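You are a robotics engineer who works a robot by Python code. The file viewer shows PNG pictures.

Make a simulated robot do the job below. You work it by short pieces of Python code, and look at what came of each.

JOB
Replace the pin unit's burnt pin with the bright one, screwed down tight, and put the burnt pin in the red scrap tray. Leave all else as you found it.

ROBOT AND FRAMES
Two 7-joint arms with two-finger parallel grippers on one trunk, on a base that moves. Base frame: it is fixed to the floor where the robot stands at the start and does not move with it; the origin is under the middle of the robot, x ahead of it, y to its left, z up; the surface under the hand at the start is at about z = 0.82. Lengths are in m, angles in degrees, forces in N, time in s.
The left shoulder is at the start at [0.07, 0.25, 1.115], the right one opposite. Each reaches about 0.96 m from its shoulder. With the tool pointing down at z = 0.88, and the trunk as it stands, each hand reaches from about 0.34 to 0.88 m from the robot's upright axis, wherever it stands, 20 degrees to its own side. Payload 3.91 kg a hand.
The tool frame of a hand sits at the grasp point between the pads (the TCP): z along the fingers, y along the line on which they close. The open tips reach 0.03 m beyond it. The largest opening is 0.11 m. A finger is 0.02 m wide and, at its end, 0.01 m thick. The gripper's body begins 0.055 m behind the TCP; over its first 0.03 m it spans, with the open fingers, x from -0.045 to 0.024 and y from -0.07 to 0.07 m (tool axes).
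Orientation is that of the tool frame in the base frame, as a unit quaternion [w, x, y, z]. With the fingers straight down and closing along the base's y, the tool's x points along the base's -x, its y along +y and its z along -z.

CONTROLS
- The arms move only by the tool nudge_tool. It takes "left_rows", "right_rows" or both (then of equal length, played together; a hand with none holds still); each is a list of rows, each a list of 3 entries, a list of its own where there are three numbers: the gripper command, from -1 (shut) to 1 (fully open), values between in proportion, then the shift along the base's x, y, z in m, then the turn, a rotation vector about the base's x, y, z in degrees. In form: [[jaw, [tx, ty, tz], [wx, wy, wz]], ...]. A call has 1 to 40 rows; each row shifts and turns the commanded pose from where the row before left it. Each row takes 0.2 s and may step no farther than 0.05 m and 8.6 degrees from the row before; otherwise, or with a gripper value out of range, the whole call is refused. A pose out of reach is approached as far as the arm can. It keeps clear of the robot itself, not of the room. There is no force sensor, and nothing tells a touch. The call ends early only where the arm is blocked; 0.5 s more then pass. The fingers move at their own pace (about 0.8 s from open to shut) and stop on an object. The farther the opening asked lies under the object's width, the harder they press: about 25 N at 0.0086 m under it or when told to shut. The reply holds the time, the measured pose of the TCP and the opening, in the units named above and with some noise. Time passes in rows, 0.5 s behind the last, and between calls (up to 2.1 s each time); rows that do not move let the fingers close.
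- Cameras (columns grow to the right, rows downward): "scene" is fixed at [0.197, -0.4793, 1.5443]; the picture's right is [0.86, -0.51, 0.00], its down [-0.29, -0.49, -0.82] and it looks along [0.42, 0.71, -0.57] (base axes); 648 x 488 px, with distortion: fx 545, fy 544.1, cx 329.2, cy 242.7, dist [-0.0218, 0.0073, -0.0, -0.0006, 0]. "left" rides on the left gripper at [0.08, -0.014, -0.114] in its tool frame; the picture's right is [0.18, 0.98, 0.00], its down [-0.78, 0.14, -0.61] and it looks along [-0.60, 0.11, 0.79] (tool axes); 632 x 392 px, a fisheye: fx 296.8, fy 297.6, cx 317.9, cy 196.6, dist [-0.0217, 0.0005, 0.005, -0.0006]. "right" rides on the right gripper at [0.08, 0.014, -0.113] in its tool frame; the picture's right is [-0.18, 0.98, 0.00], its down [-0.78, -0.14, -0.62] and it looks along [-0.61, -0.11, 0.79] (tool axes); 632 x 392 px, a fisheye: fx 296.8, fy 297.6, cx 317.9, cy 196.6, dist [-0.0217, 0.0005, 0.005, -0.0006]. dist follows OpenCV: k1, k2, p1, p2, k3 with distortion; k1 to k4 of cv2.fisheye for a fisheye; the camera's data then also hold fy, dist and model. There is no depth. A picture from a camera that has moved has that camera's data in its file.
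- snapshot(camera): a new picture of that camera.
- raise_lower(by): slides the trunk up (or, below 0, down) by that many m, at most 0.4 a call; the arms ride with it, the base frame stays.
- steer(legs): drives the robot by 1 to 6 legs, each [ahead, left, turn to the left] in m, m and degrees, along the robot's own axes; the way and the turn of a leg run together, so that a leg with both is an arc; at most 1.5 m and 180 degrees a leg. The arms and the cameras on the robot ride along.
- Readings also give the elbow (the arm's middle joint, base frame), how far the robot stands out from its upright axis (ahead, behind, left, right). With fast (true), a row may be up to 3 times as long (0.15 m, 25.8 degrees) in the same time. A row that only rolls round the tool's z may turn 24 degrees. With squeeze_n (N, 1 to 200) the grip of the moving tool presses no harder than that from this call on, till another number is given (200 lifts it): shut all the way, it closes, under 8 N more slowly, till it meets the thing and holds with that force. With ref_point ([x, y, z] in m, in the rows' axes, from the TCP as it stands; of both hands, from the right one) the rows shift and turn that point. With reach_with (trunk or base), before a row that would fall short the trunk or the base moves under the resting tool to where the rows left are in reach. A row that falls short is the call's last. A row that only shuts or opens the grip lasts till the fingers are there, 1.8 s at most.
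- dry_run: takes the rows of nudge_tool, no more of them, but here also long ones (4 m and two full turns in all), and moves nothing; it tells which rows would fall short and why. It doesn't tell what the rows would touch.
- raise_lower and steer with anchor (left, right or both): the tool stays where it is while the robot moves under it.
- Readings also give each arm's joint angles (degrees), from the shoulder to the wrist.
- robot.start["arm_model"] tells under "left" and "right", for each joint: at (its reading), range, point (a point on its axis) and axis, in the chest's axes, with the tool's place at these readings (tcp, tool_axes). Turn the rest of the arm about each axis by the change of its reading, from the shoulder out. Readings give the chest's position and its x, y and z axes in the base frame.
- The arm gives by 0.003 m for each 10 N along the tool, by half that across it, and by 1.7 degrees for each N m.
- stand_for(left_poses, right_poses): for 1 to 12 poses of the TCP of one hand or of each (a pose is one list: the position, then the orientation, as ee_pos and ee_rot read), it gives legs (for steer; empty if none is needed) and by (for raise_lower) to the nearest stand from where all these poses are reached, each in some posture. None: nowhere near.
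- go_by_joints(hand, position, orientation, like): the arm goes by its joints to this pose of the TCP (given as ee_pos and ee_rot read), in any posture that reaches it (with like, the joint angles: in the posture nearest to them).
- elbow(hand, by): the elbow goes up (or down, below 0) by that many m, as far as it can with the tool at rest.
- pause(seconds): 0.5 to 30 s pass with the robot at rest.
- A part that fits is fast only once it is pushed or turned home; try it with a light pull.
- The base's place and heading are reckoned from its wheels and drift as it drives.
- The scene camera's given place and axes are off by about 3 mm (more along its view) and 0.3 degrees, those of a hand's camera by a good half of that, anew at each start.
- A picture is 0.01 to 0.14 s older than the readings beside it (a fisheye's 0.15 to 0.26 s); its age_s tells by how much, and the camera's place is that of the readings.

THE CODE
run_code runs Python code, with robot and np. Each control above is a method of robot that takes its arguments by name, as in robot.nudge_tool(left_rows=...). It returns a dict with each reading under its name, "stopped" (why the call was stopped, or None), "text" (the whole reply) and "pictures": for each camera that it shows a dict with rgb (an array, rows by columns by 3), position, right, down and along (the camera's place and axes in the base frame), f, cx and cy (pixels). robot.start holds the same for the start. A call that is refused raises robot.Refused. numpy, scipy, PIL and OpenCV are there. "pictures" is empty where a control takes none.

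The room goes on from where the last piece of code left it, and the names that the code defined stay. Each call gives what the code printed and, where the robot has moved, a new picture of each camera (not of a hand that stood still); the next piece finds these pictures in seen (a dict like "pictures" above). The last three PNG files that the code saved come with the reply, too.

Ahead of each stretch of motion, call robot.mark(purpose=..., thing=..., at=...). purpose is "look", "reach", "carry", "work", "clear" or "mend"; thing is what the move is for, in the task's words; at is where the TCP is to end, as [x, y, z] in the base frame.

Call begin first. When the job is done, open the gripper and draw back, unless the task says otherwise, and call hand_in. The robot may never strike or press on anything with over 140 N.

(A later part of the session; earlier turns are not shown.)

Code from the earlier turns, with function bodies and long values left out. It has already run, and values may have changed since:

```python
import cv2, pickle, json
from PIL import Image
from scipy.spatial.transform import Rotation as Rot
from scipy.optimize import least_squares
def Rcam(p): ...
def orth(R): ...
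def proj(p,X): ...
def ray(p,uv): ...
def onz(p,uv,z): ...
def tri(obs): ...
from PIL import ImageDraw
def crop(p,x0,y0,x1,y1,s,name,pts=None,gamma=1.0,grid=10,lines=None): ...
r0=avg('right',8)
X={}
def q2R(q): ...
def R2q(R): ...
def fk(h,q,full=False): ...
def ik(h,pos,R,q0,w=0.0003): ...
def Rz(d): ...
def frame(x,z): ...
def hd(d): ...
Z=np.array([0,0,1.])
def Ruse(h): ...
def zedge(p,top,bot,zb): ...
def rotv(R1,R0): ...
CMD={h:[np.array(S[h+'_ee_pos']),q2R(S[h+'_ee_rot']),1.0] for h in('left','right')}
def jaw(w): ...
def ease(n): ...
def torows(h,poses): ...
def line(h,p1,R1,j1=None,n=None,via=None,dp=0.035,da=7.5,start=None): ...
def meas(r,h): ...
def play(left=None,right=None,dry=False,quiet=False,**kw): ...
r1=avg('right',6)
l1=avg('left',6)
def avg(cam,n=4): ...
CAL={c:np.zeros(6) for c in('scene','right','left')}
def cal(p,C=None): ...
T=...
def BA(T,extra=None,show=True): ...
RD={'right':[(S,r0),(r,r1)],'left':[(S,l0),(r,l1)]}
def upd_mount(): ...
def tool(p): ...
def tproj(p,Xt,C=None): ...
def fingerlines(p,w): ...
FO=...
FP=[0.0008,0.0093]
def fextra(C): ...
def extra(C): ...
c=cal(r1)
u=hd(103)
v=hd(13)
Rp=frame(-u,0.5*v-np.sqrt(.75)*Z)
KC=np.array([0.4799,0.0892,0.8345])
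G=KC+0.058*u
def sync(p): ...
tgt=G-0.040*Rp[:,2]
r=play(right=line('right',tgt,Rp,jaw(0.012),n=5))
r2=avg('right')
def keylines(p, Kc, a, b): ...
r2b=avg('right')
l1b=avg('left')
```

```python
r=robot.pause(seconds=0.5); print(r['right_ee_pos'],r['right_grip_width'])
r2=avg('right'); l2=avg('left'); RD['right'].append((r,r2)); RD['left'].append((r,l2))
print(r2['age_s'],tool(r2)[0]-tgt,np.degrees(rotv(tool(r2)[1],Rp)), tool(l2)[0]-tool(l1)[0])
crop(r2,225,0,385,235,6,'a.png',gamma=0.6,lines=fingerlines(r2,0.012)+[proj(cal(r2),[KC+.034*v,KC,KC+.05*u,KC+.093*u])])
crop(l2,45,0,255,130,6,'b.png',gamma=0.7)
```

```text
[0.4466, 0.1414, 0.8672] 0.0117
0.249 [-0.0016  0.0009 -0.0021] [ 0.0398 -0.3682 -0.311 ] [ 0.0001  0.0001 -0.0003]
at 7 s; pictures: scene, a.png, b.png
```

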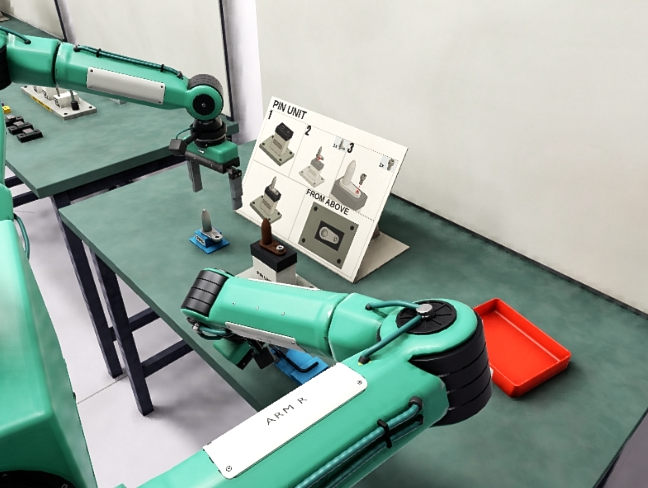

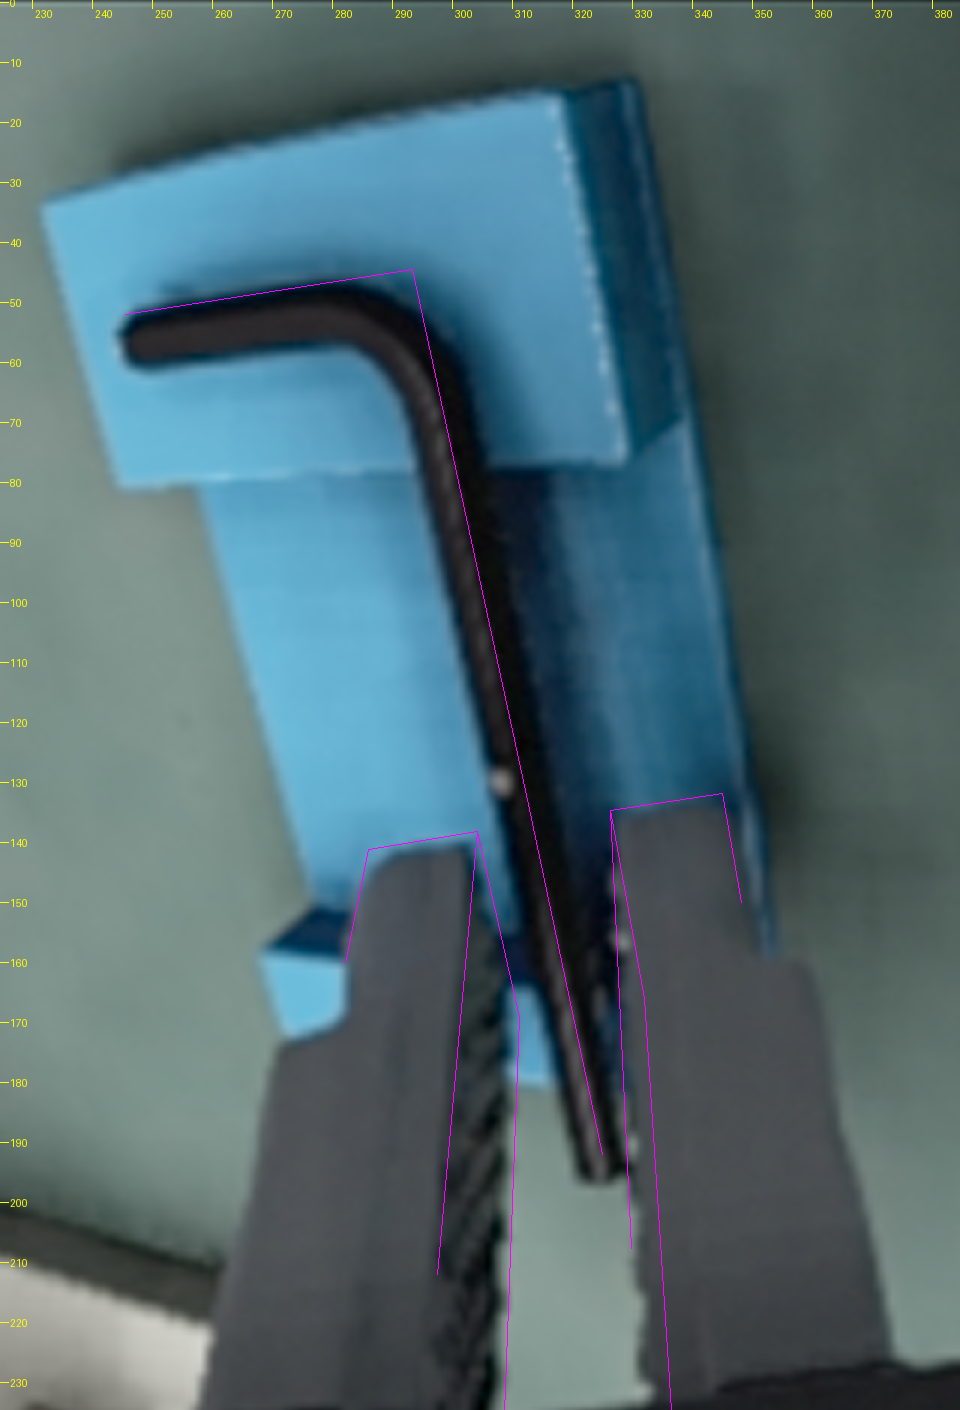

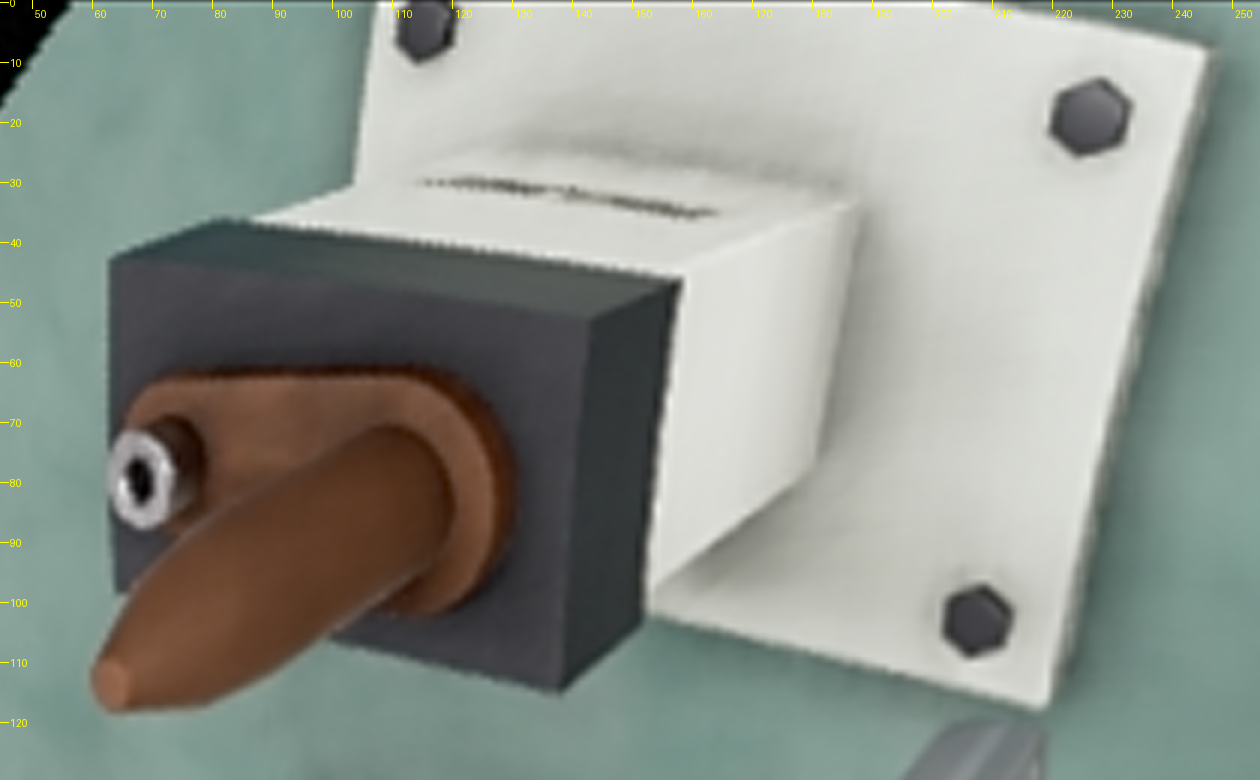

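```python
def flow(pa,pb,uv,w=7):
    a=cv2.cvtColor(pa['rgb'].astype(np.uint8),cv2.COLOR_RGB2GRAY); b=cv2.cvtColor(pb['rgb'].astype(np.uint8),cv2.COLOR_RGB2GRAY)
    q,st,_=cv2.calcOpticalFlowPyrLK(a,b,np.array([[uv]],np.float32),None,winSize=(2*w+1,2*w+1),maxLevel=1); return tuple(q[0,0].astype(float))
new={'rest_fr':(231.3,33.6),'rest_nr':(318.1,15.1),'rest_in_n':(329.1,77.1),'rest_in_f':(244.3,81.1),'rib_in_f':(267.8,158.1),'key_dot':(307.9,129.8),'key_short':(246.3,56.7),'key_long':(325.3,194.3)}
for k in T:
    o=[]
    for p,uv in T[k]:
        if p is l1: o.append((l2,flow(l1,l2,uv)))
        elif p is r1: o.append((r2,new[k]))
        else: o.append((p,uv))
    T[k]=o
FO=[f for f in FO if f[0] is not r1]+[(r2,.0118,-1,1,(302.1,140.4)),(r2,.0118,1,1,(327.1,135.1))]
FP[0]=0.0005
BA(T,extra); print(np.round(fextra(CAL)*.5,1).reshape(-1,2))
c=cal(r2)
for uv in[(246.3,56.7),(275,52.7),(299.3,78),(310,129),(325.3,194.3)]: print(onz(c,uv,0.835))
upd_mount()
```

```text
screwtop [0.5477 0.3065 0.9415] [0.1, 0.1, 0.0]
oldtip [0.5387 0.3452 0.9886] [0.1, 0.8, 0.3]
blk_nr [0.5281 0.2815 0.9279] [0.8, 0.1, 0.2]
blk_fr [0.5761 0.2927 0.9278] [0.4, 0.1, 0.2]
blk_nl [0.5092 0.3631 0.9279] [0.2, 0.2, 0.8, 0.2]
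blk_fl [0.5572 0.3739 0.9279] [0.2, 0.1]
bolt_nr [0.5115 0.2621 0.8356] [0.3, 0.5, 0.4]
bolt_fr [0.598  0.2816 0.8366] [0.3, 0.2]
bolt_nl [0.4819 0.3892 0.8359] [0.2, 0.4, 0.2]
bolt_fl [0.5703 0.4084 0.8335] [0.0, 0.0]
plate_nl [0.4644 0.3998 0.8314] [0.1, 0.6, 0.2]
plate_fl [0.5784 0.4274 0.835 ] [0.2, 0.1]
plate_fr [0.6161 0.2714 0.831 ] [0.1, 0.1]
key_short [0.511  0.0985 0.8359] [0.3, 0.6, 0.5, 0.2]
key_long [0.459  0.1821 0.8338] [0.9, 0.1, 0.2]
key_dot [0.4693 0.135  0.8378] [0.1, 0.1, 0.0]
rest_fr [0.5264 0.0863 0.8312] [0.1, 0.3, 0.4, 0.2]
rest_nr [0.4679 0.0728 0.8309] [0.2, 0.3, 0.0]
rest_in_n [0.4619 0.1053 0.829 ] [0.0, 0.0]
rest_in_f [0.5191 0.1171 0.8314] [0.1, 0.2, 0.3, 0.0]
rib_in_f [0.5063 0.1722 0.8312] [0.2, 0.8, 0.8, 0.3]
newtip [0.4855 0.569  0.9099] [0.2, 0.1]
newhole [0.4947 0.5295 0.8561] [0.0, 0.0]
scene [-1.91  2.66 -1.76] [ 0.14 -0.14 -0.18] sd [2.63 3.27 2.45]
right [-0.46  1.    1.13] [-0.38 -0.1  -0.02] sd [0.48 0.52 0.66]
left [1.09 1.52 1.66] [-0.07 -0.08  0.02] sd [0.3  0.28 0.43]
[[-0.9  0.9]
 [-1.2 -0.3]
 [ 0.7  0.4]
 [ 0.1  0.9]
 [-0.1  0.6]
 [-0.2 -0.1]
 [ 0.1 -0. ]
 [ 0.1 -0.6]
 [ 1.4 -0.4]
 [-0.   1.1]]
[0.512 0.099 0.835]
[0.4911 0.0945 0.835 ]
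[0.4761 0.1066 0.835 ]
[0.4696 0.136  0.835 ]
[0.4583 0.1806 0.835 ]
right 4 [ 0.0792  0.0153 -0.1128] [0.0002 0.0002 0.0006]
[[-0.1776  0.9841  0.0005]
 [-0.7752 -0.1396 -0.6161]
 [-0.6062 -0.1098  0.7877]]
left 3 [ 0.0801 -0.0135 -0.115 ] [0.0003 0.     0.0006]
[[ 0.1774  0.9841 -0.0011]
 [-0.7756  0.1391 -0.6157]
 [-0.6058  0.1101  0.788 ]]
at 7 s; pictures: none, as the robot has not moved
```

```python
u=hd(103.3);v=hd(13.3)
Rp=frame(-u,0.5*v-np.sqrt(.75)*Z)
KC=np.array([0.4795,0.0917,0.8347]); G=KC+0.058*u
t,R=tool(r2); print('key in tool',R.T@(G-t))
def hold(ps,n=1): return ps+[ps[-1]]*n
def setj(ps,j): return [(p,R,j) for p,R,_ in ps]
def look(h,n=4):
    p=avg(h,n); return p
sync(r2)
tgt=G-0.0275*Rp[:,2]
r=play(right=hold(line('right',tgt,Rp,n=3),2))
r3=look('right'); RD['right'].append((r,r3)); t,R=tool(r3); print((t-tgt)*1000,np.degrees(rotv(R,Rp)),'key in tool',R.T@(G-t))
crop(r3,215,0,385,235,6,'a.png',gamma=0.6,lines=fingerlines(r3,0.012)+[proj(cal(r3),[KC+.034*v,KC,KC+.05*u,KC+.093*u])])
```

```text
key in tool [-0.0014 -0.0019  0.0386]
sync right [-1.57  0.94 -2.12] [ 0.04 -0.37 -0.31]
right t 8.6 pos [0.4552 0.1437 0.8613] err mm [ 2.4 -1.3  2.8] deg [-0.09  0.35  0.4 ] w 0.0117 q [95.0, -2.2, -107.7, 109.5, -121.7, 77.6, -164.1]
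[ 2.0582 -0.5091  1.1041] [-0.0518  0.3987  0.3972] key in tool [-0.0009  0.002   0.0275]
at 9 s; pictures: scene, right, a.png
```

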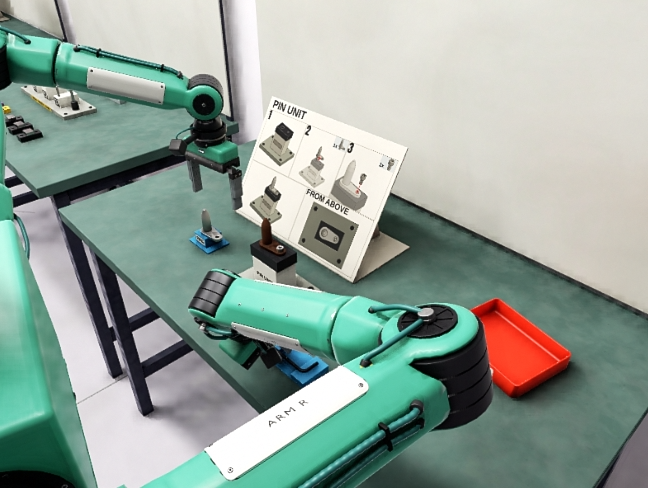

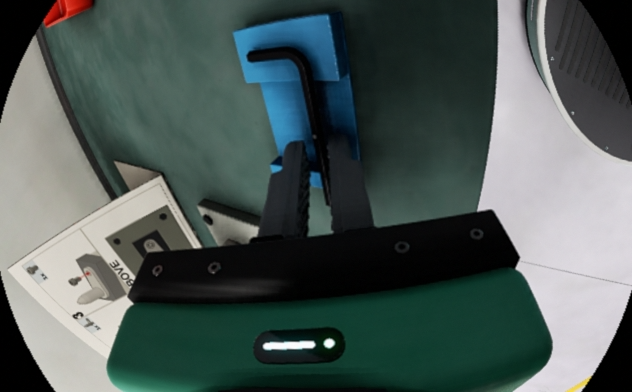

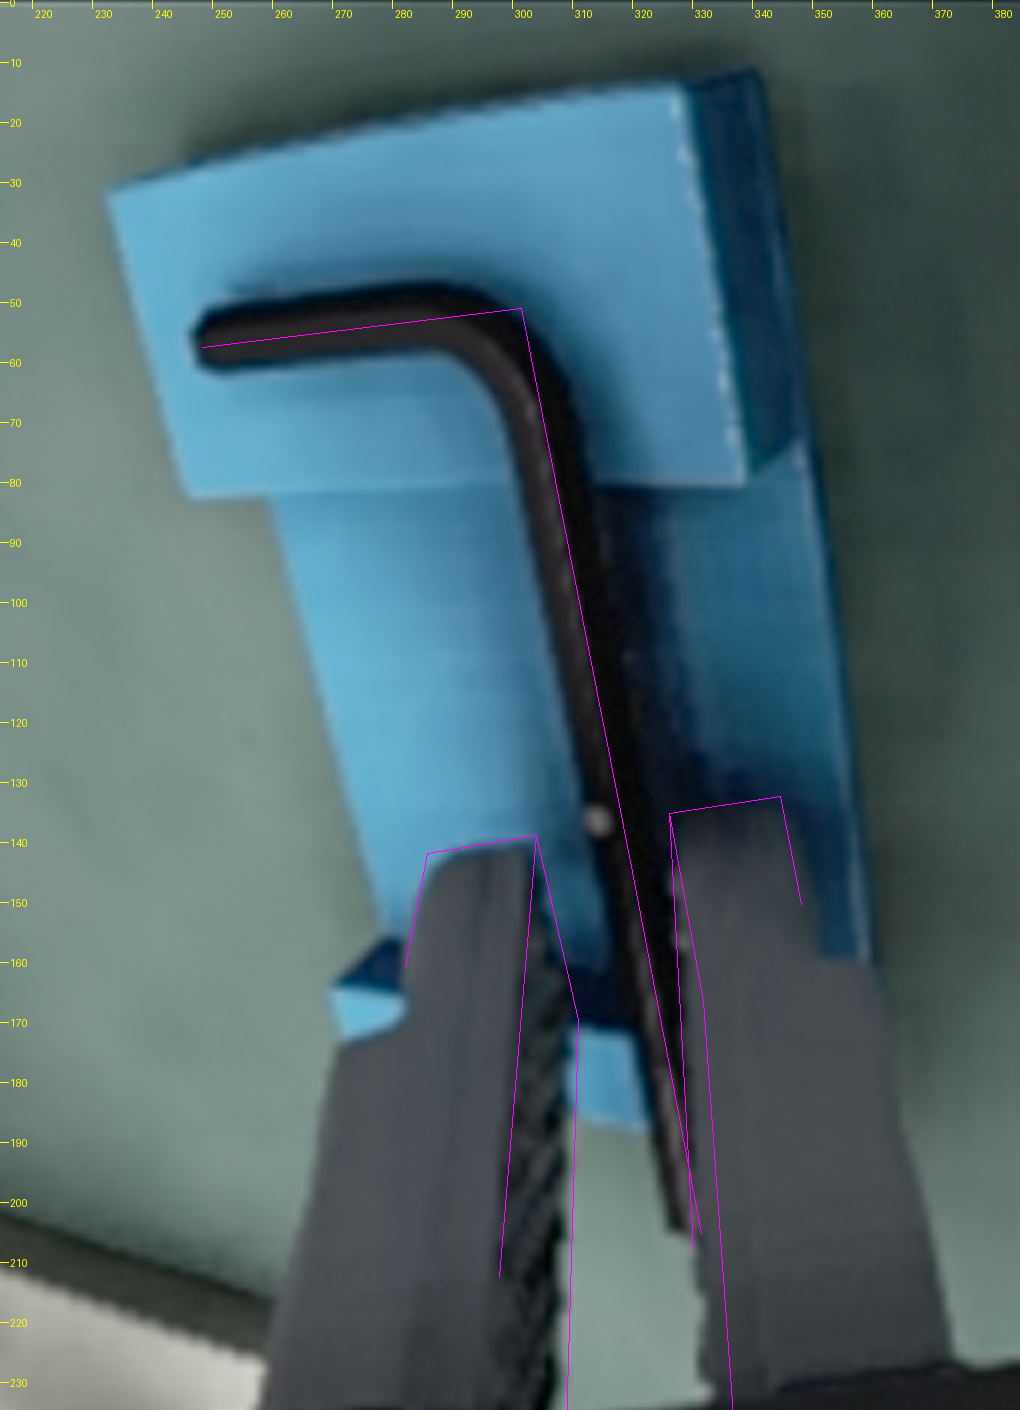

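```python
p0,R0,j0=CMD['right']
pa=p0+0.0018*Rp[:,1]+0.0007*Rp[:,2]; pb=pa+0.0018*Rp[:,2]
r=play(right=[(pa,R0,j0),(pa,R0,j0),(pb,R0,jaw(0.0085)),(pb,R0,jaw(0.0085))])
r4=look('right'); RD['right'].append((r,r4)); t,R=tool(r4); print((t-pb)*1000,np.degrees(rotv(R,Rp)),'key in tool',R.T@(G-t))
```

```text
right t 10.0 pos [0.4556 0.1448 0.858 ] err mm [ 3.1 -0.1  2.5] deg [-0.08  0.38  0.31] w 0.0092 q [94.8, -2.3, -108.0, 109.4, -121.9, 77.4, -164.0]
[2.065  0.1284 2.1931] [0.0102 0.3715 0.3587] key in tool [-0.0002  0.0009  0.0259]
at 10 s; pictures: scene, right
```

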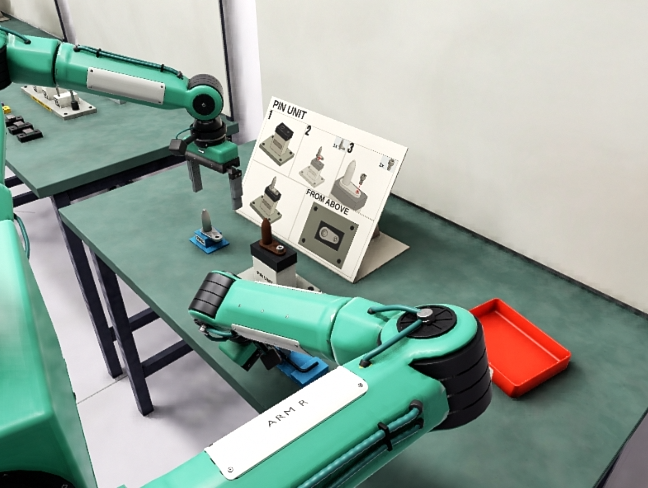

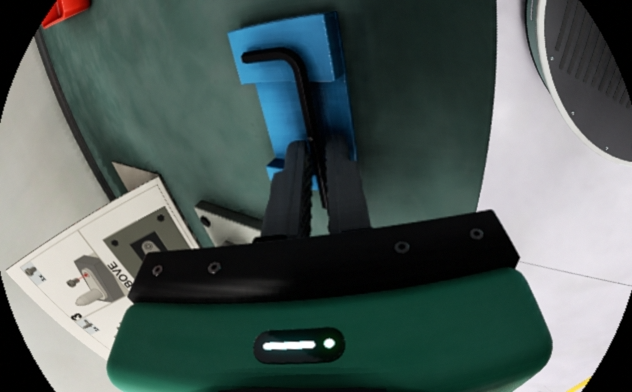

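```python
p0,R0,j0=CMD['right']
r=play(right=[(p0,R0,-1)]*3)
r5=look('right'); RD['right'].append((r,r5)); t,R=tool(r5); print((t-pb)*1000,np.degrees(rotv(R,Rp)),'key in tool',R.T@(G-t))
GRIP_KEY=(t.copy(),R.copy(),p0.copy())
crop(r5,215,0,385,235,6,'a.png',gamma=0.6,lines=fingerlines(r5,0.006)+[proj(cal(r5),[KC+.034*v,KC,KC+.05*u,KC+.093*u])])
```

```text
right t 11.0 pos [0.456  0.1448 0.8582] err mm [ 3.5 -0.1  2.7] deg [-0.08  0.38  0.31] w 0.0052 q [94.8, -2.3, -108.0, 109.3, -121.8, 77.4, -164.2]
[2.5006 0.1774 2.4038] [-0.0817  0.4182  0.3527] key in tool [-0.0003  0.0014  0.0259]
at 11 s; pictures: scene, right, a.png
```

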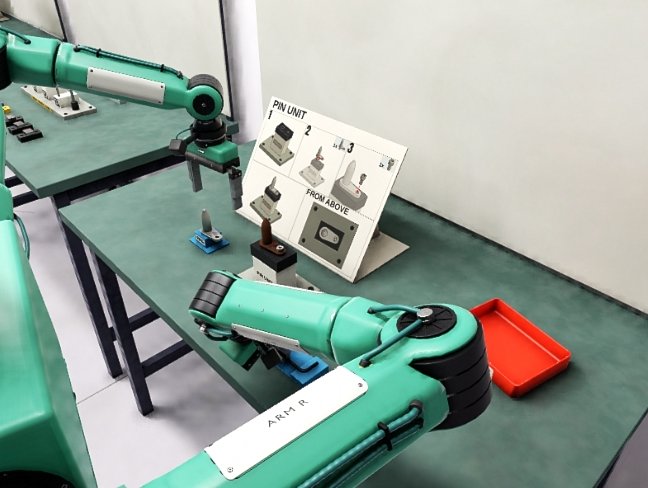

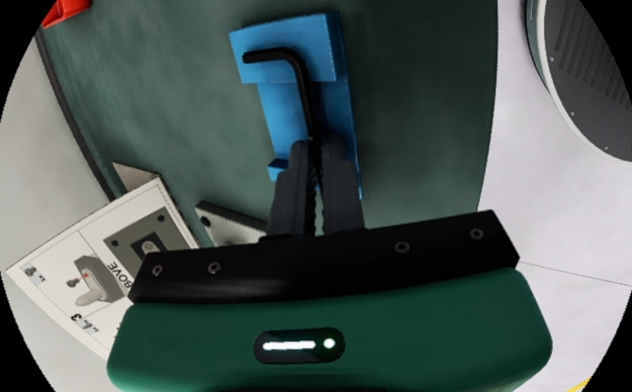

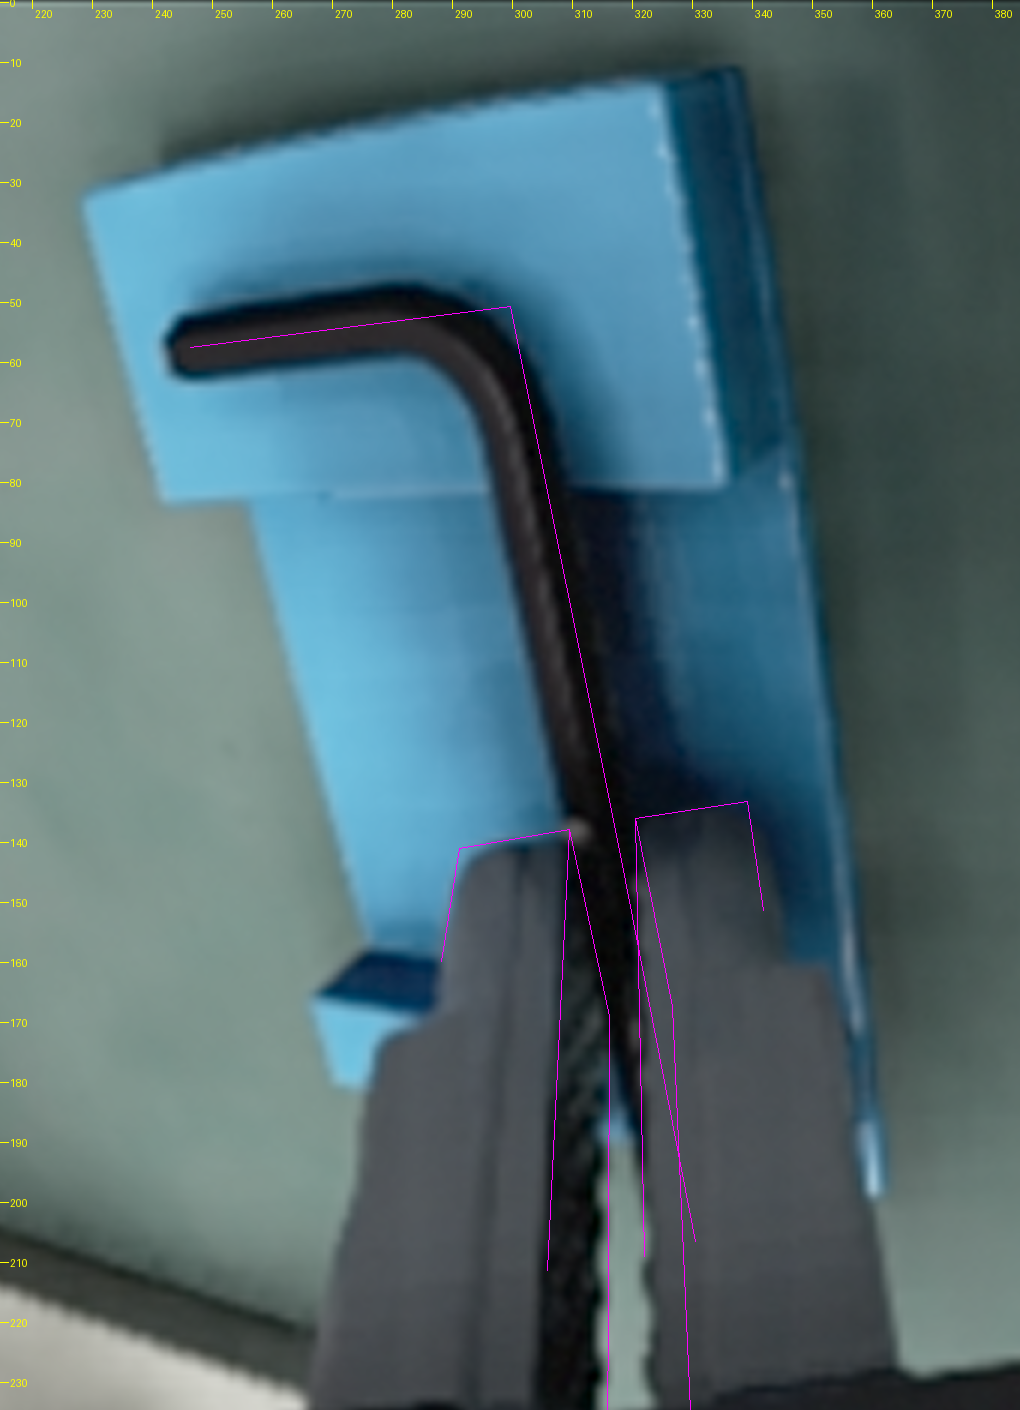

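```python
l2=avg('left',16)
def topview(p,C,half=0.009,n=360,name=None,gamma=1.0,zoff=0):
    g=np.linspace(-half,half,n); xx,yy=np.meshgrid(g,-g)
    uv=proj(cal(p),np.stack([C[0]+xx.ravel(),C[1]+yy.ravel(),np.full(n*n,C[2]+zoff)],1)).reshape(n,n,2).astype(np.float32)
    im=cv2.remap(p['rgb'].astype(np.float32),uv[...,0],uv[...,1],cv2.INTER_LANCZOS4)
    im=np.clip((np.clip(im,0,255)/255)**gamma*255,0,255).astype(np.uint8)
    if name: Image.fromarray(im).save(name)
    return im
SC=X['screwtop'].copy()
from scipy.ndimage import gaussian_filter
def hexfit(p,C,rfit=0.0052,mask=None,show=True):
    c=cal(p); uv0=proj(c,C)[0]; W=int(np.abs(proj(c,C+np.array([[.008,0,0],[0,.008,0],[.006,.006,0],[.006,-.006,0]]))-uv0).max())+3
    x0,y0=int(round(uv0[0]))-W,int(round(uv0[1]))-W; N=2*W+1; ss=6
    img=p['rgb'][y0:y0+N,x0:x0+N].mean(2)
    J=np.stack([(proj(c,C+e)[0]-proj(c,C-e)[0])/0.002 for e in(np.array([.001,0,0]),np.array([0,.001,0]))],1); Ji=np.linalg.inv(J)
    g=(np.arange(N*ss)+0.5)/ss-0.5; U,V=np.meshgrid(g+x0-uv0[0],g+y0-uv0[1]); XX=Ji[0,0]*U+Ji[0,1]*V; YY=Ji[1,0]*U+Ji[1,1]*V
    dn=lambda a:a.reshape(N,ss,N,ss).mean((1,3))
    Xp,Yp=dn(XX),dn(YY); m=np.hypot(Xp,Yp)<rfit
    if mask is not None: m&=mask(Xp,Yp)
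    def model(x,ang):
        dx,dy,a,sg,amp,Rh=x; A=XX*1000-dx;B=YY*1000-dy
        d=np.max([np.abs(A*np.cos(np.radians(ang+k*60))+B*np.sin(np.radians(ang+k*60))) for k in range(3)],0)
        hole=np.clip((a-d)/0.15+0.5,0,1); out=np.clip((np.hypot(A,B)-Rh)/0.15+0.5,0,1)
        def bl(z):
            z1=gaussian_filter(z,abs(sg)*ss); return dn(z1+amp*(z1-gaussian_filter(z1,1.2*ss)))[m]
        Dm=np.stack([np.ones(m.sum()),bl(hole),bl(out),Xp[m]*1000,Yp[m]*1000],1)
        k=np.linalg.lstsq(Dm,img[m],rcond=None)[0]; return Dm@k-img[m]
    res=[]; x=np.array([0,0,3.0,0.6,0.3,6.2])
    for ang in range(0,60,5):
        s=least_squares(lambda x:np.r_[model(x,ang),(x[5]-6.2)*10,(x[4]-.3)*5],x,diff_step=None,x_scale=[1,1,1,.3,1,1],max_nfev=25); x=s.x; res.append((ang,np.sqrt(np.mean(s.fun**2)),x.copy()))
    e=np.array([a[1]**2 for a in res]); an=np.radians(np.array([a[0] for a in res])*6)
    best=(np.degrees(np.arctan2(-(e*np.sin(an)).sum(),-(e*np.cos(an)).sum()))/6)%60
    b=min(res,key=lambda a:a[1])
    if show: print('flat normal',round(best,1),'rms',np.round([a[1] for a in res],1),'x',np.round(b[2],2),'n',m.sum())
    return best,C+np.array([b[2][0],b[2][1],0])/1000
hexfit(l2,SC); hexfit(r0,SC)
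Image.fromarray(np.hstack([topview(l2,SC),topview(r0,SC)])).save('a.png')
```

```text
flat normal 48.5 rms [19.1 19.1 19.2 19.2 19.2 19.2 19.1 19.1 19.  19.  19.  19. ] x [-0.21  0.22  2.08  0.49  7.    3.47] n 88
flat normal 7.2 rms [6.1 5.9 5.9 6.1 6.3 6.6 6.8 6.9 6.9 6.7 6.5 6.3] x [0.2  0.25 3.03 0.89 2.62 6.74] n 61
at 11 s; pictures: a.png
```

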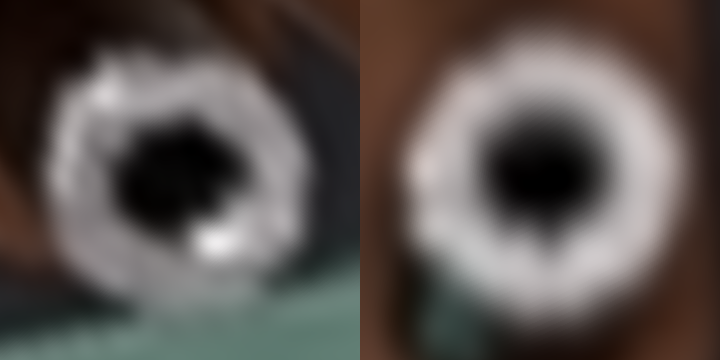

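```python
KT=np.array([0.058,-0.0294,0.0429])   # key tip in the tool frame (first guess)
def Ruse(h): return frame(hd(h+90),np.sqrt(.75)*hd(h)-0.5*Z)
def keypose(tip,h):
    R=Ruse(h); return np.asarray(tip)-R@KT,R
def Rzt(d): return Rot.from_euler('z',d,degrees=True).as_matrix()
def rollpath(R0,R1,sign):
    z0,z1=R0[:,2],R1[:,2]; ax=np.cross(z0,z1); an=np.arctan2(np.linalg.norm(ax),z0@z1); ax=ax/max(np.linalg.norm(ax),1e-9)
    D=(Rot.from_rotvec(ax*an).as_matrix()@R0).T@R1; ph=np.degrees(np.arctan2(D[1,0],D[0,0]))
    if sign>0 and ph<0: ph+=360
    if sign<0 and ph>0: ph-=360
    return (lambda s:Rot.from_rotvec(ax*an*s).as_matrix()@R0@Rzt(ph*s)),ph
def bez(P,s):
    P=[np.array(a,float) for a in P]
    while len(P)>1: P=[(1-s)*a+s*b for a,b in zip(P[:-1],P[1:])]
    return P[0]
def clear_unit(pts):
    pts=np.atleast_2d(pts); q=pts-SC; a=q@hd(103); b=q@hd(13); z=pts[:,2]
    dblk=np.linalg.norm(np.maximum(0,np.stack([np.abs(a-0.0215)-0.042,np.abs(b)-0.025,z-0.934],1)),axis=1)
    dpin=np.linalg.norm(np.maximum(0,np.stack([np.hypot(a-0.04,b)-0.009,z-0.989],1)),axis=1)
    dscr=np.linalg.norm(np.maximum(0,np.stack([np.hypot(a,b)-0.0065,z-0.942],1)),axis=1)
    return min(dblk.min(),dpin.min(),dscr.min(),(z-0.832).min())
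HANDPTS=np.array([[x,y,z] for x in(-.045,.024) for y in(-.07,0,.07) for z in(-.055,-.085)]+[[.08+a,.014+b,-.113+c] for a in(-.02,.03) for b in(-.025,.025) for c in(-.02,.015)]+[[x,y,.03] for x in(-.01,.01) for y in(-.013,.013)])
KEYPTS=np.array([KT,[.058,0,.026],[-.036,0,.026]])
p0,R0,_=CMD['right']; p1,R1=keypose(SC+[0,0,0.016],7)
fR,ph=rollpath(R0,R1,+1); print(ph,p1)
N=28; ss=ease(N)
def sm(s,a,b): return np.clip((s-a)/(b-a),0,1)
path=[(bez([p0,p0+[0,0,.13],[0.46,0.16,1.03],[0.50,0.20,1.04],p1],s),fR(sm(s,0.07,0.97)),-1) for s in ss]
print([round(clear_unit(np.vstack([HANDPTS,KEYPTS])@R.T+p)*1000) for p,R,_ in path])
rw=torows('right',path); print(max(np.linalg.norm(a[1]) for a in rw),max(np.linalg.norm(a[2]) for a in rw))
play(right=path,dry=True);
```

```text
184.61407709858162 [0.5325 0.2462 1.0044]
[-4, 6, 20, 38, 53, 68, 77, 86, 92, 97, 101, 103, 106, 108, 109, 107, 103, 93, 81, 70, 57, 41, 28, 23, 21, 20, 17, 16]
0.01768707660099867 8.314648771774326
every row is in reach
at 11 s; pictures: scene
```

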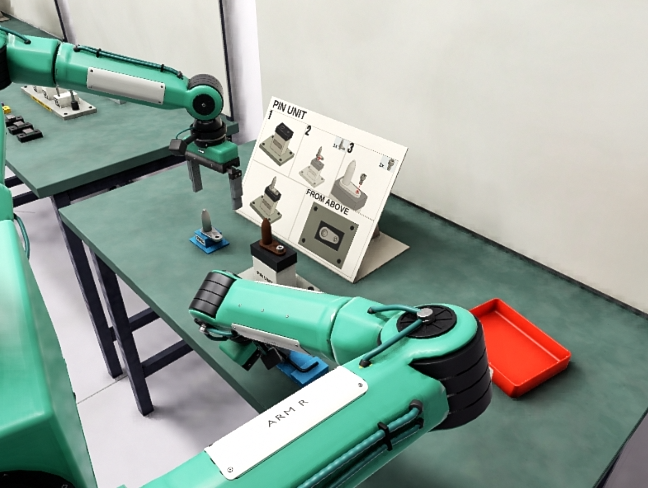

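```python
robot.mark(purpose='carry',thing='hex key',at=[float(a) for a in p1])
r=play(right=hold(path,2))
r6=look('right',12); l6=look('left',8); RD['right'].append((r,r6)); RD['left'].append((r,l6))
t,R=tool(r6); print((t-p1)*1000,np.degrees(rotv(R,R1)))
tip=t+R@KT; print(tip)
uv=proj(cal(r6),[tip,SC]); print(uv)
crop(r6,190,20,340,160,8,'a.png',gamma=0.7,pts=uv)
uv=proj(cal(l6),[tip,SC]); print(uv)
crop(l6,10,40,130,130,10,'b.png',gamma=0.7,pts=uv)
```

```text
right t 17.1 pos [0.5359 0.2455 1.0048] err mm [ 3.4 -0.7  0.4] deg [-0.52 -0.25  0.09] w 0.0052 q [95.3, -14.0, -95.7, 93.1, -144.5, 94.7, 10.7]
[ 0.7881 -0.0514  0.5528] [-0.3371 -0.2117  0.0964]
[0.5486 0.3062 0.9578]
[[243.807   57.7799]
 [222.5864  61.0228]]
[[53.9738 88.3832]
 [67.829  79.8508]]
at 17 s; pictures: scene, right, a.png, b.png
```

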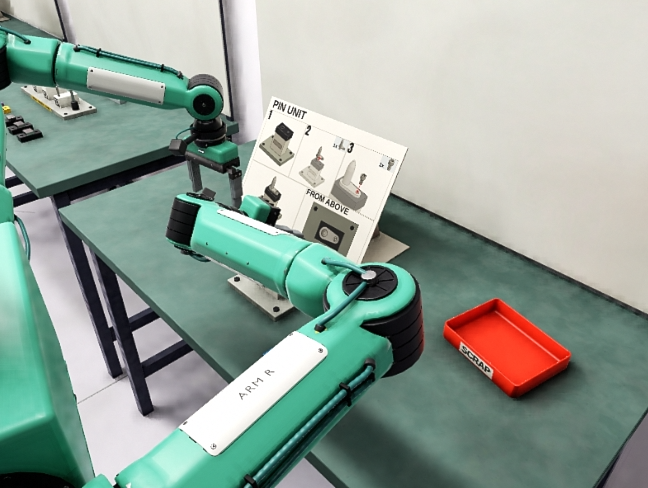

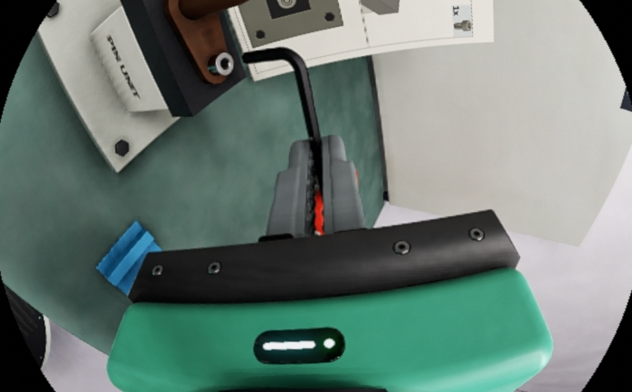

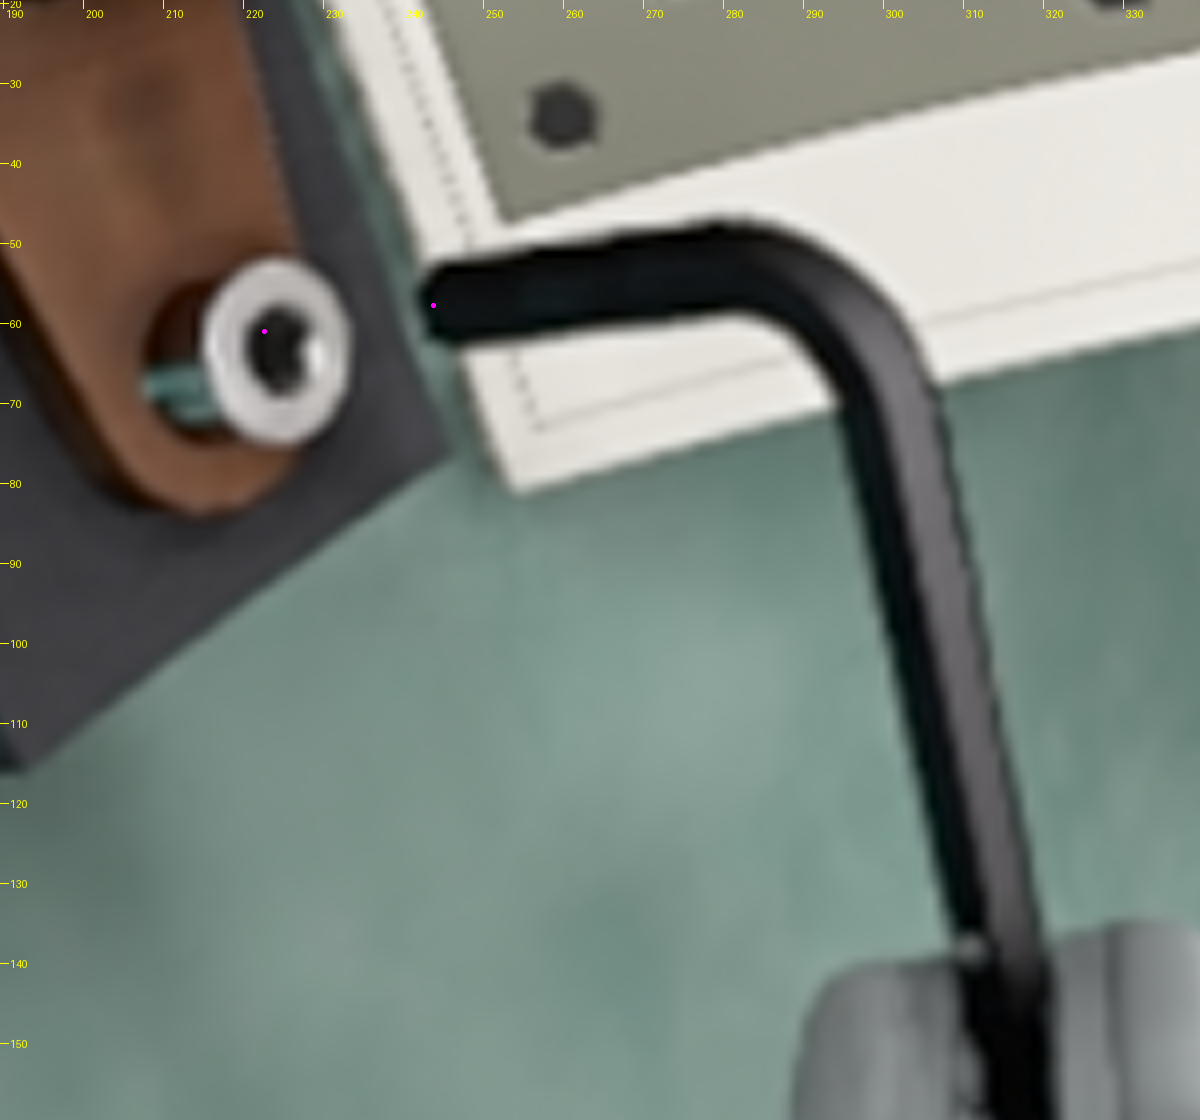

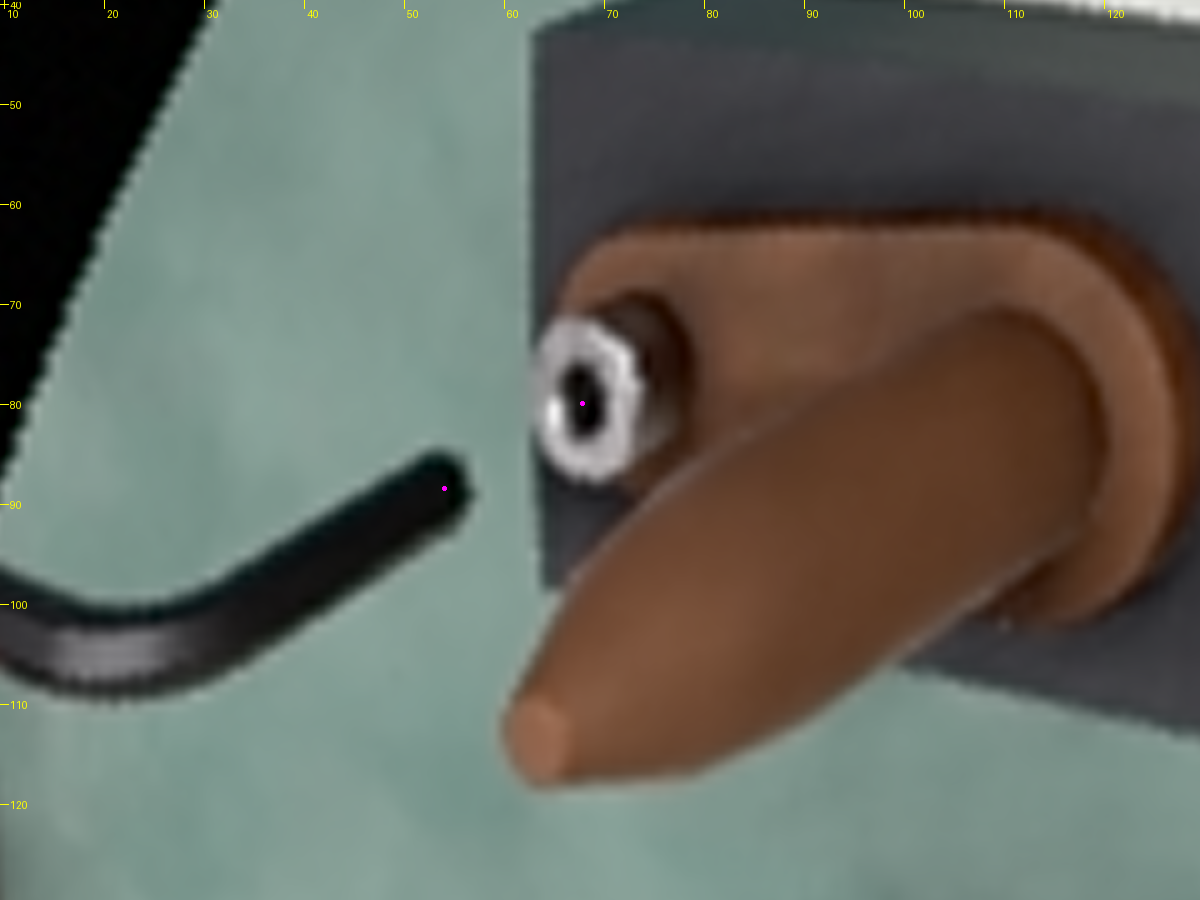

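```python
r6=avg('right',24)
C6=onz(cal(r6),(224.2,63.4),SC[2])
hexfit(r6,C6,rfit=0.0050)
a=topview(r6,C6,n=700)
im=Image.fromarray(a); d=ImageDraw.Draw(im)
for k in range(0,360,30): 
    x,y=350+330*np.cos(np.radians(k)),350-330*np.sin(np.radians(k)); d.text((x-8,y-4),str(k),fill=(255,255,0))
im.save('a.png')
crop(r6,208,48,240,80,28,'b.png',gamma=1.0,grid=5)
Image.fromarray(r6['rgb'][48:80,208:240].clip(0,255).astype(np.uint8)).resize((896,896),Image.NEAREST).save('c.png')
```

```text
flat normal 45.2 rms [19.  19.2 19.4 19.4 19.4 19.2 19.  18.7 18.5 18.4 18.5 18.7] x [-0.05  0.07  2.93  1.25  5.21  5.94] n 174
at 17 s; pictures: a.png, b.png, c.png
```

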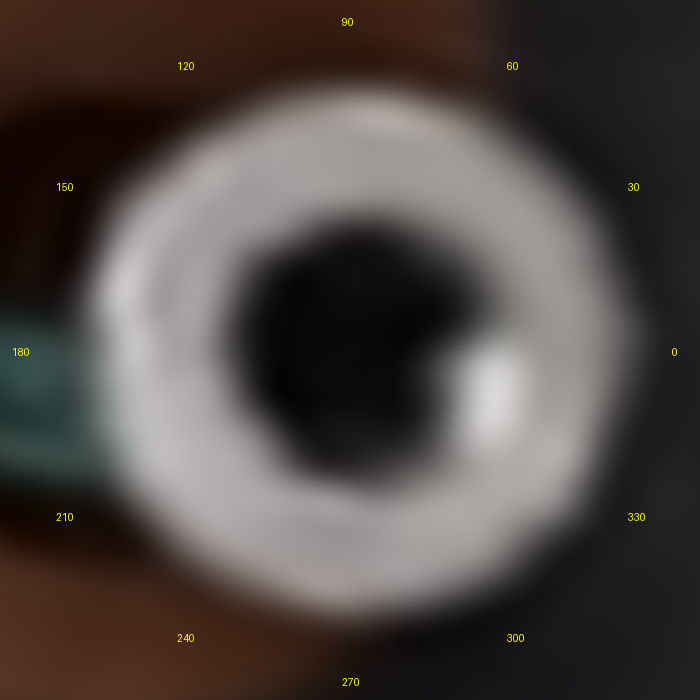

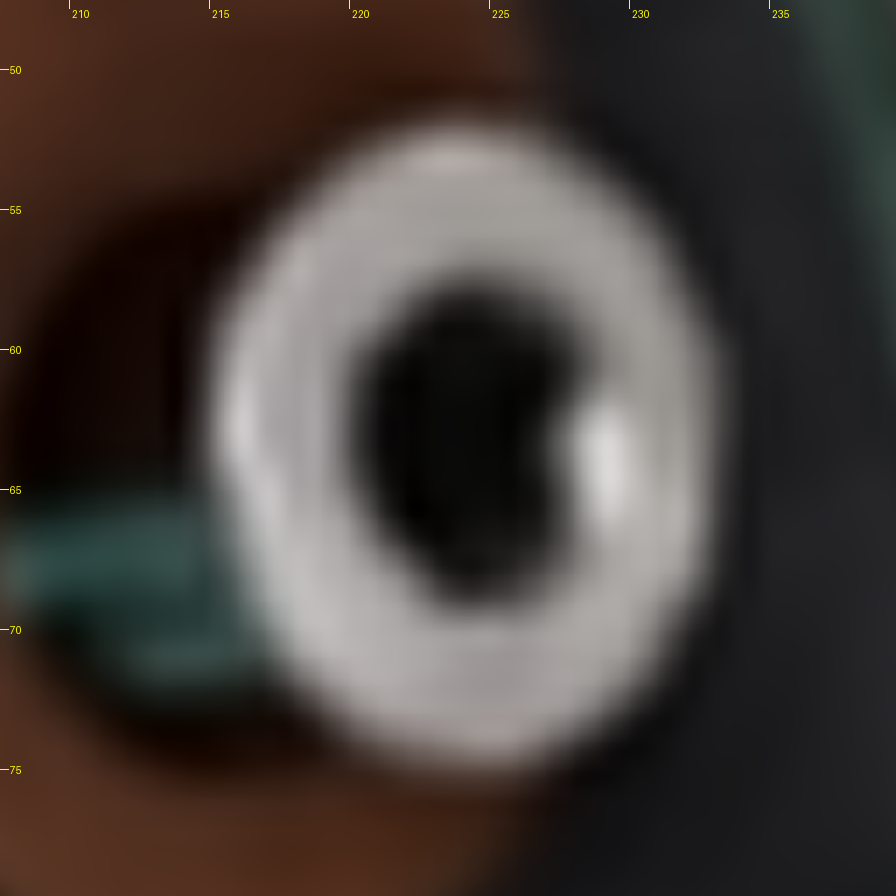

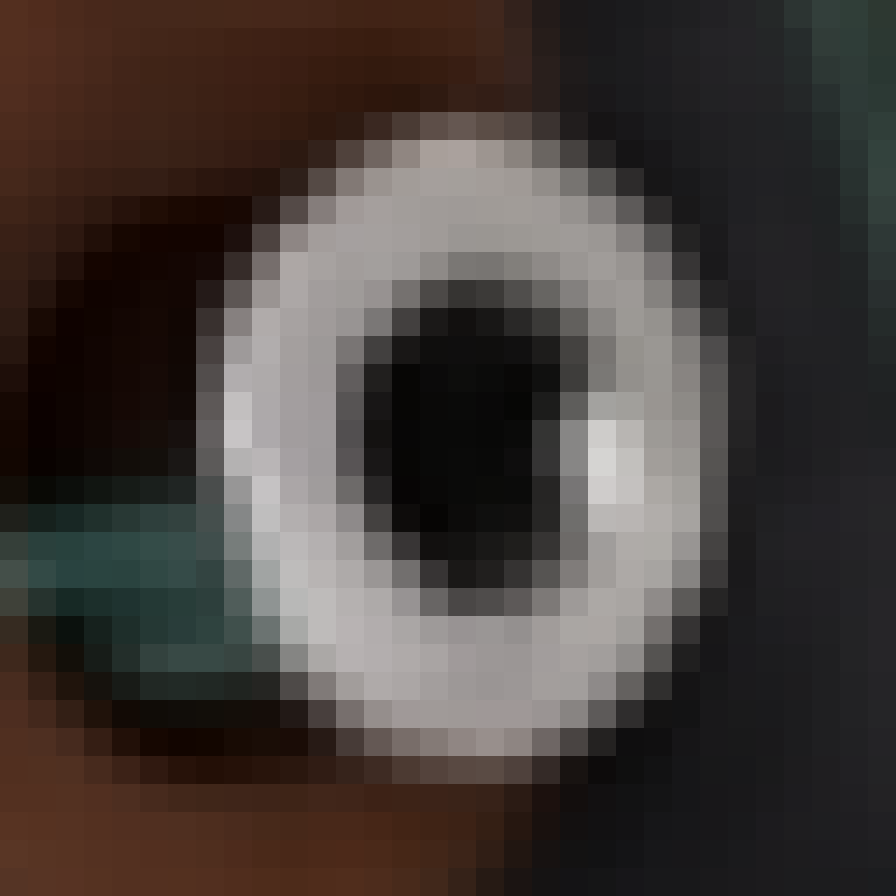

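```python
import matplotlib; matplotlib.use('Agg'); import matplotlib.pyplot as plt
from scipy.ndimage import map_coordinates
def polar(p,C,rs,angs):
    c=cal(p); g=p['rgb'].mean(2)
    A,Rr=np.meshgrid(np.radians(angs),rs,indexing='ij')
    uv=proj(c,np.stack([C[0]+Rr.ravel()*np.cos(A.ravel()),C[1]+Rr.ravel()*np.sin(A.ravel()),np.full(A.size,C[2])],1))
    return map_coordinates(g,[uv[:,1],uv[:,0]],order=3).reshape(A.shape)
def contour(p,C,lev,rs,angs,rising=True):
    Pm=polar(p,C,rs,angs); out=[]
    for row in Pm:
        s=(row-lev)*(1 if rising else -1); i=np.where((s[:-1]<0)&(s[1:]>=0))[0]
        out.append(rs[i[0]]+(rs[1]-rs[0])*(-s[i[0]])/(s[i[0]+1]-s[i[0]]) if len(i) else np.nan)
    return np.array(out)
angs=np.arange(0,360,3.)
fig,ax=plt.subplots(3,1,figsize=(12,12))
for a_,(p,C,n) in zip(ax,((r6,C6,'r6'),(l6,SC,'l6'),(r0,SC,'r0'))):
    g=polar(p,C,np.array([0.0047]),angs).mean()
    for f in(0.25,0.5,0.75):
        a_.plot(angs,1000*contour(p,C,g*f,np.linspace(0.0005,.005,90),angs))
    a_.plot(angs,1000*contour(p,C,g*0.65,np.linspace(0.0048,.009,90),angs,False)-2)
    a_.set_title(n+' cam az %.0f'%np.degrees(np.arctan2(*(np.asarray(p['position'])-C)[[1,0]]))); a_.grid(); a_.set_xticks(range(0,361,30))
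plt.tight_layout(); plt.savefig('a.png',dpi=90); plt.close()
```

```text
Traceback (most recent call last):
  File "code25", line 2, in <module>
    import matplotlib; matplotlib.use('Agg'); import matplotlib.pyplot as plt
    ^^^^^^^^^^^^^^^^^
ModuleNotFoundError: No module named 'matplotlib'
at 17 s; pictures: none, as the robot has not moved
```

```python
from scipy.ndimage import map_coordinates
def polar(p,C,rs,angs):
    c=cal(p); g=p['rgb'].mean(2)
    A,Rr=np.meshgrid(np.radians(angs),rs,indexing='ij')
    uv=proj(c,np.stack([C[0]+Rr.ravel()*np.cos(A.ravel()),C[1]+Rr.ravel()*np.sin(A.ravel()),np.full(A.size,C[2])],1))
    return map_coordinates(g,[uv[:,1],uv[:,0]],order=3).reshape(A.shape)
def contour(p,C,lev,rs,angs,rising=True):
    Pm=polar(p,C,rs,angs); out=[]
    for row in Pm:
        s=(row-lev)*(1 if rising else -1); i=np.where((s[:-1]<0)&(s[1:]>=0))[0]
        out.append(rs[i[0]]+(rs[1]-rs[0])*(-s[i[0]])/(s[i[0]+1]-s[i[0]]) if len(i) else np.nan)
    return np.array(out)
angs=np.arange(0,360,3.)
def plotc(items,name):
    H=330; im=Image.new('RGB',(1130,H*len(items)),'white'); d=ImageDraw.Draw(im)
    for i,(p,C,n) in enumerate(items):
        f=lambda a,r:(30+3*a,i*H+H-20-(r-2)*100)
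        for a in range(0,361,30): d.line([f(a,2),f(a,5)],fill=(210,210,210)); d.text(f(a,2),str(a),fill='black')
        for rr in(2,2.5,3,3.5,4,4.5,5): d.line([f(0,rr),f(360,rr)],fill=(210,210,210)); d.text(f(-9,rr),str(rr),fill='black')
        g=np.median(polar(p,C,np.array([0.0047]),angs))
        for fr,col in((0.25,'blue'),(0.5,'red'),(0.75,'green')):
            rr=1000*contour(p,C,g*fr,np.linspace(0.0005,.005,90),angs); d.line([f(a,b) for a,b in zip(angs,rr) if np.isfinite(b)],fill=col,width=2)
        rr=1000*contour(p,C,g*0.62,np.linspace(0.0048,.009,90),angs,False)-2; d.line([f(a,b) for a,b in zip(angs,rr) if np.isfinite(b)],fill='black',width=1)
        d.text((40,i*H+3),n+' cam az %.0f'%np.degrees(np.arctan2(*(np.asarray(p['position'])-C)[[1,0]])),fill='black')
    im.save(name)
plotc(((r6,C6,'r6'),(l6,SC,'l6'),(r0,SC,'r0')),'a.png')
```

```text
at 17 s; pictures: a.png
```

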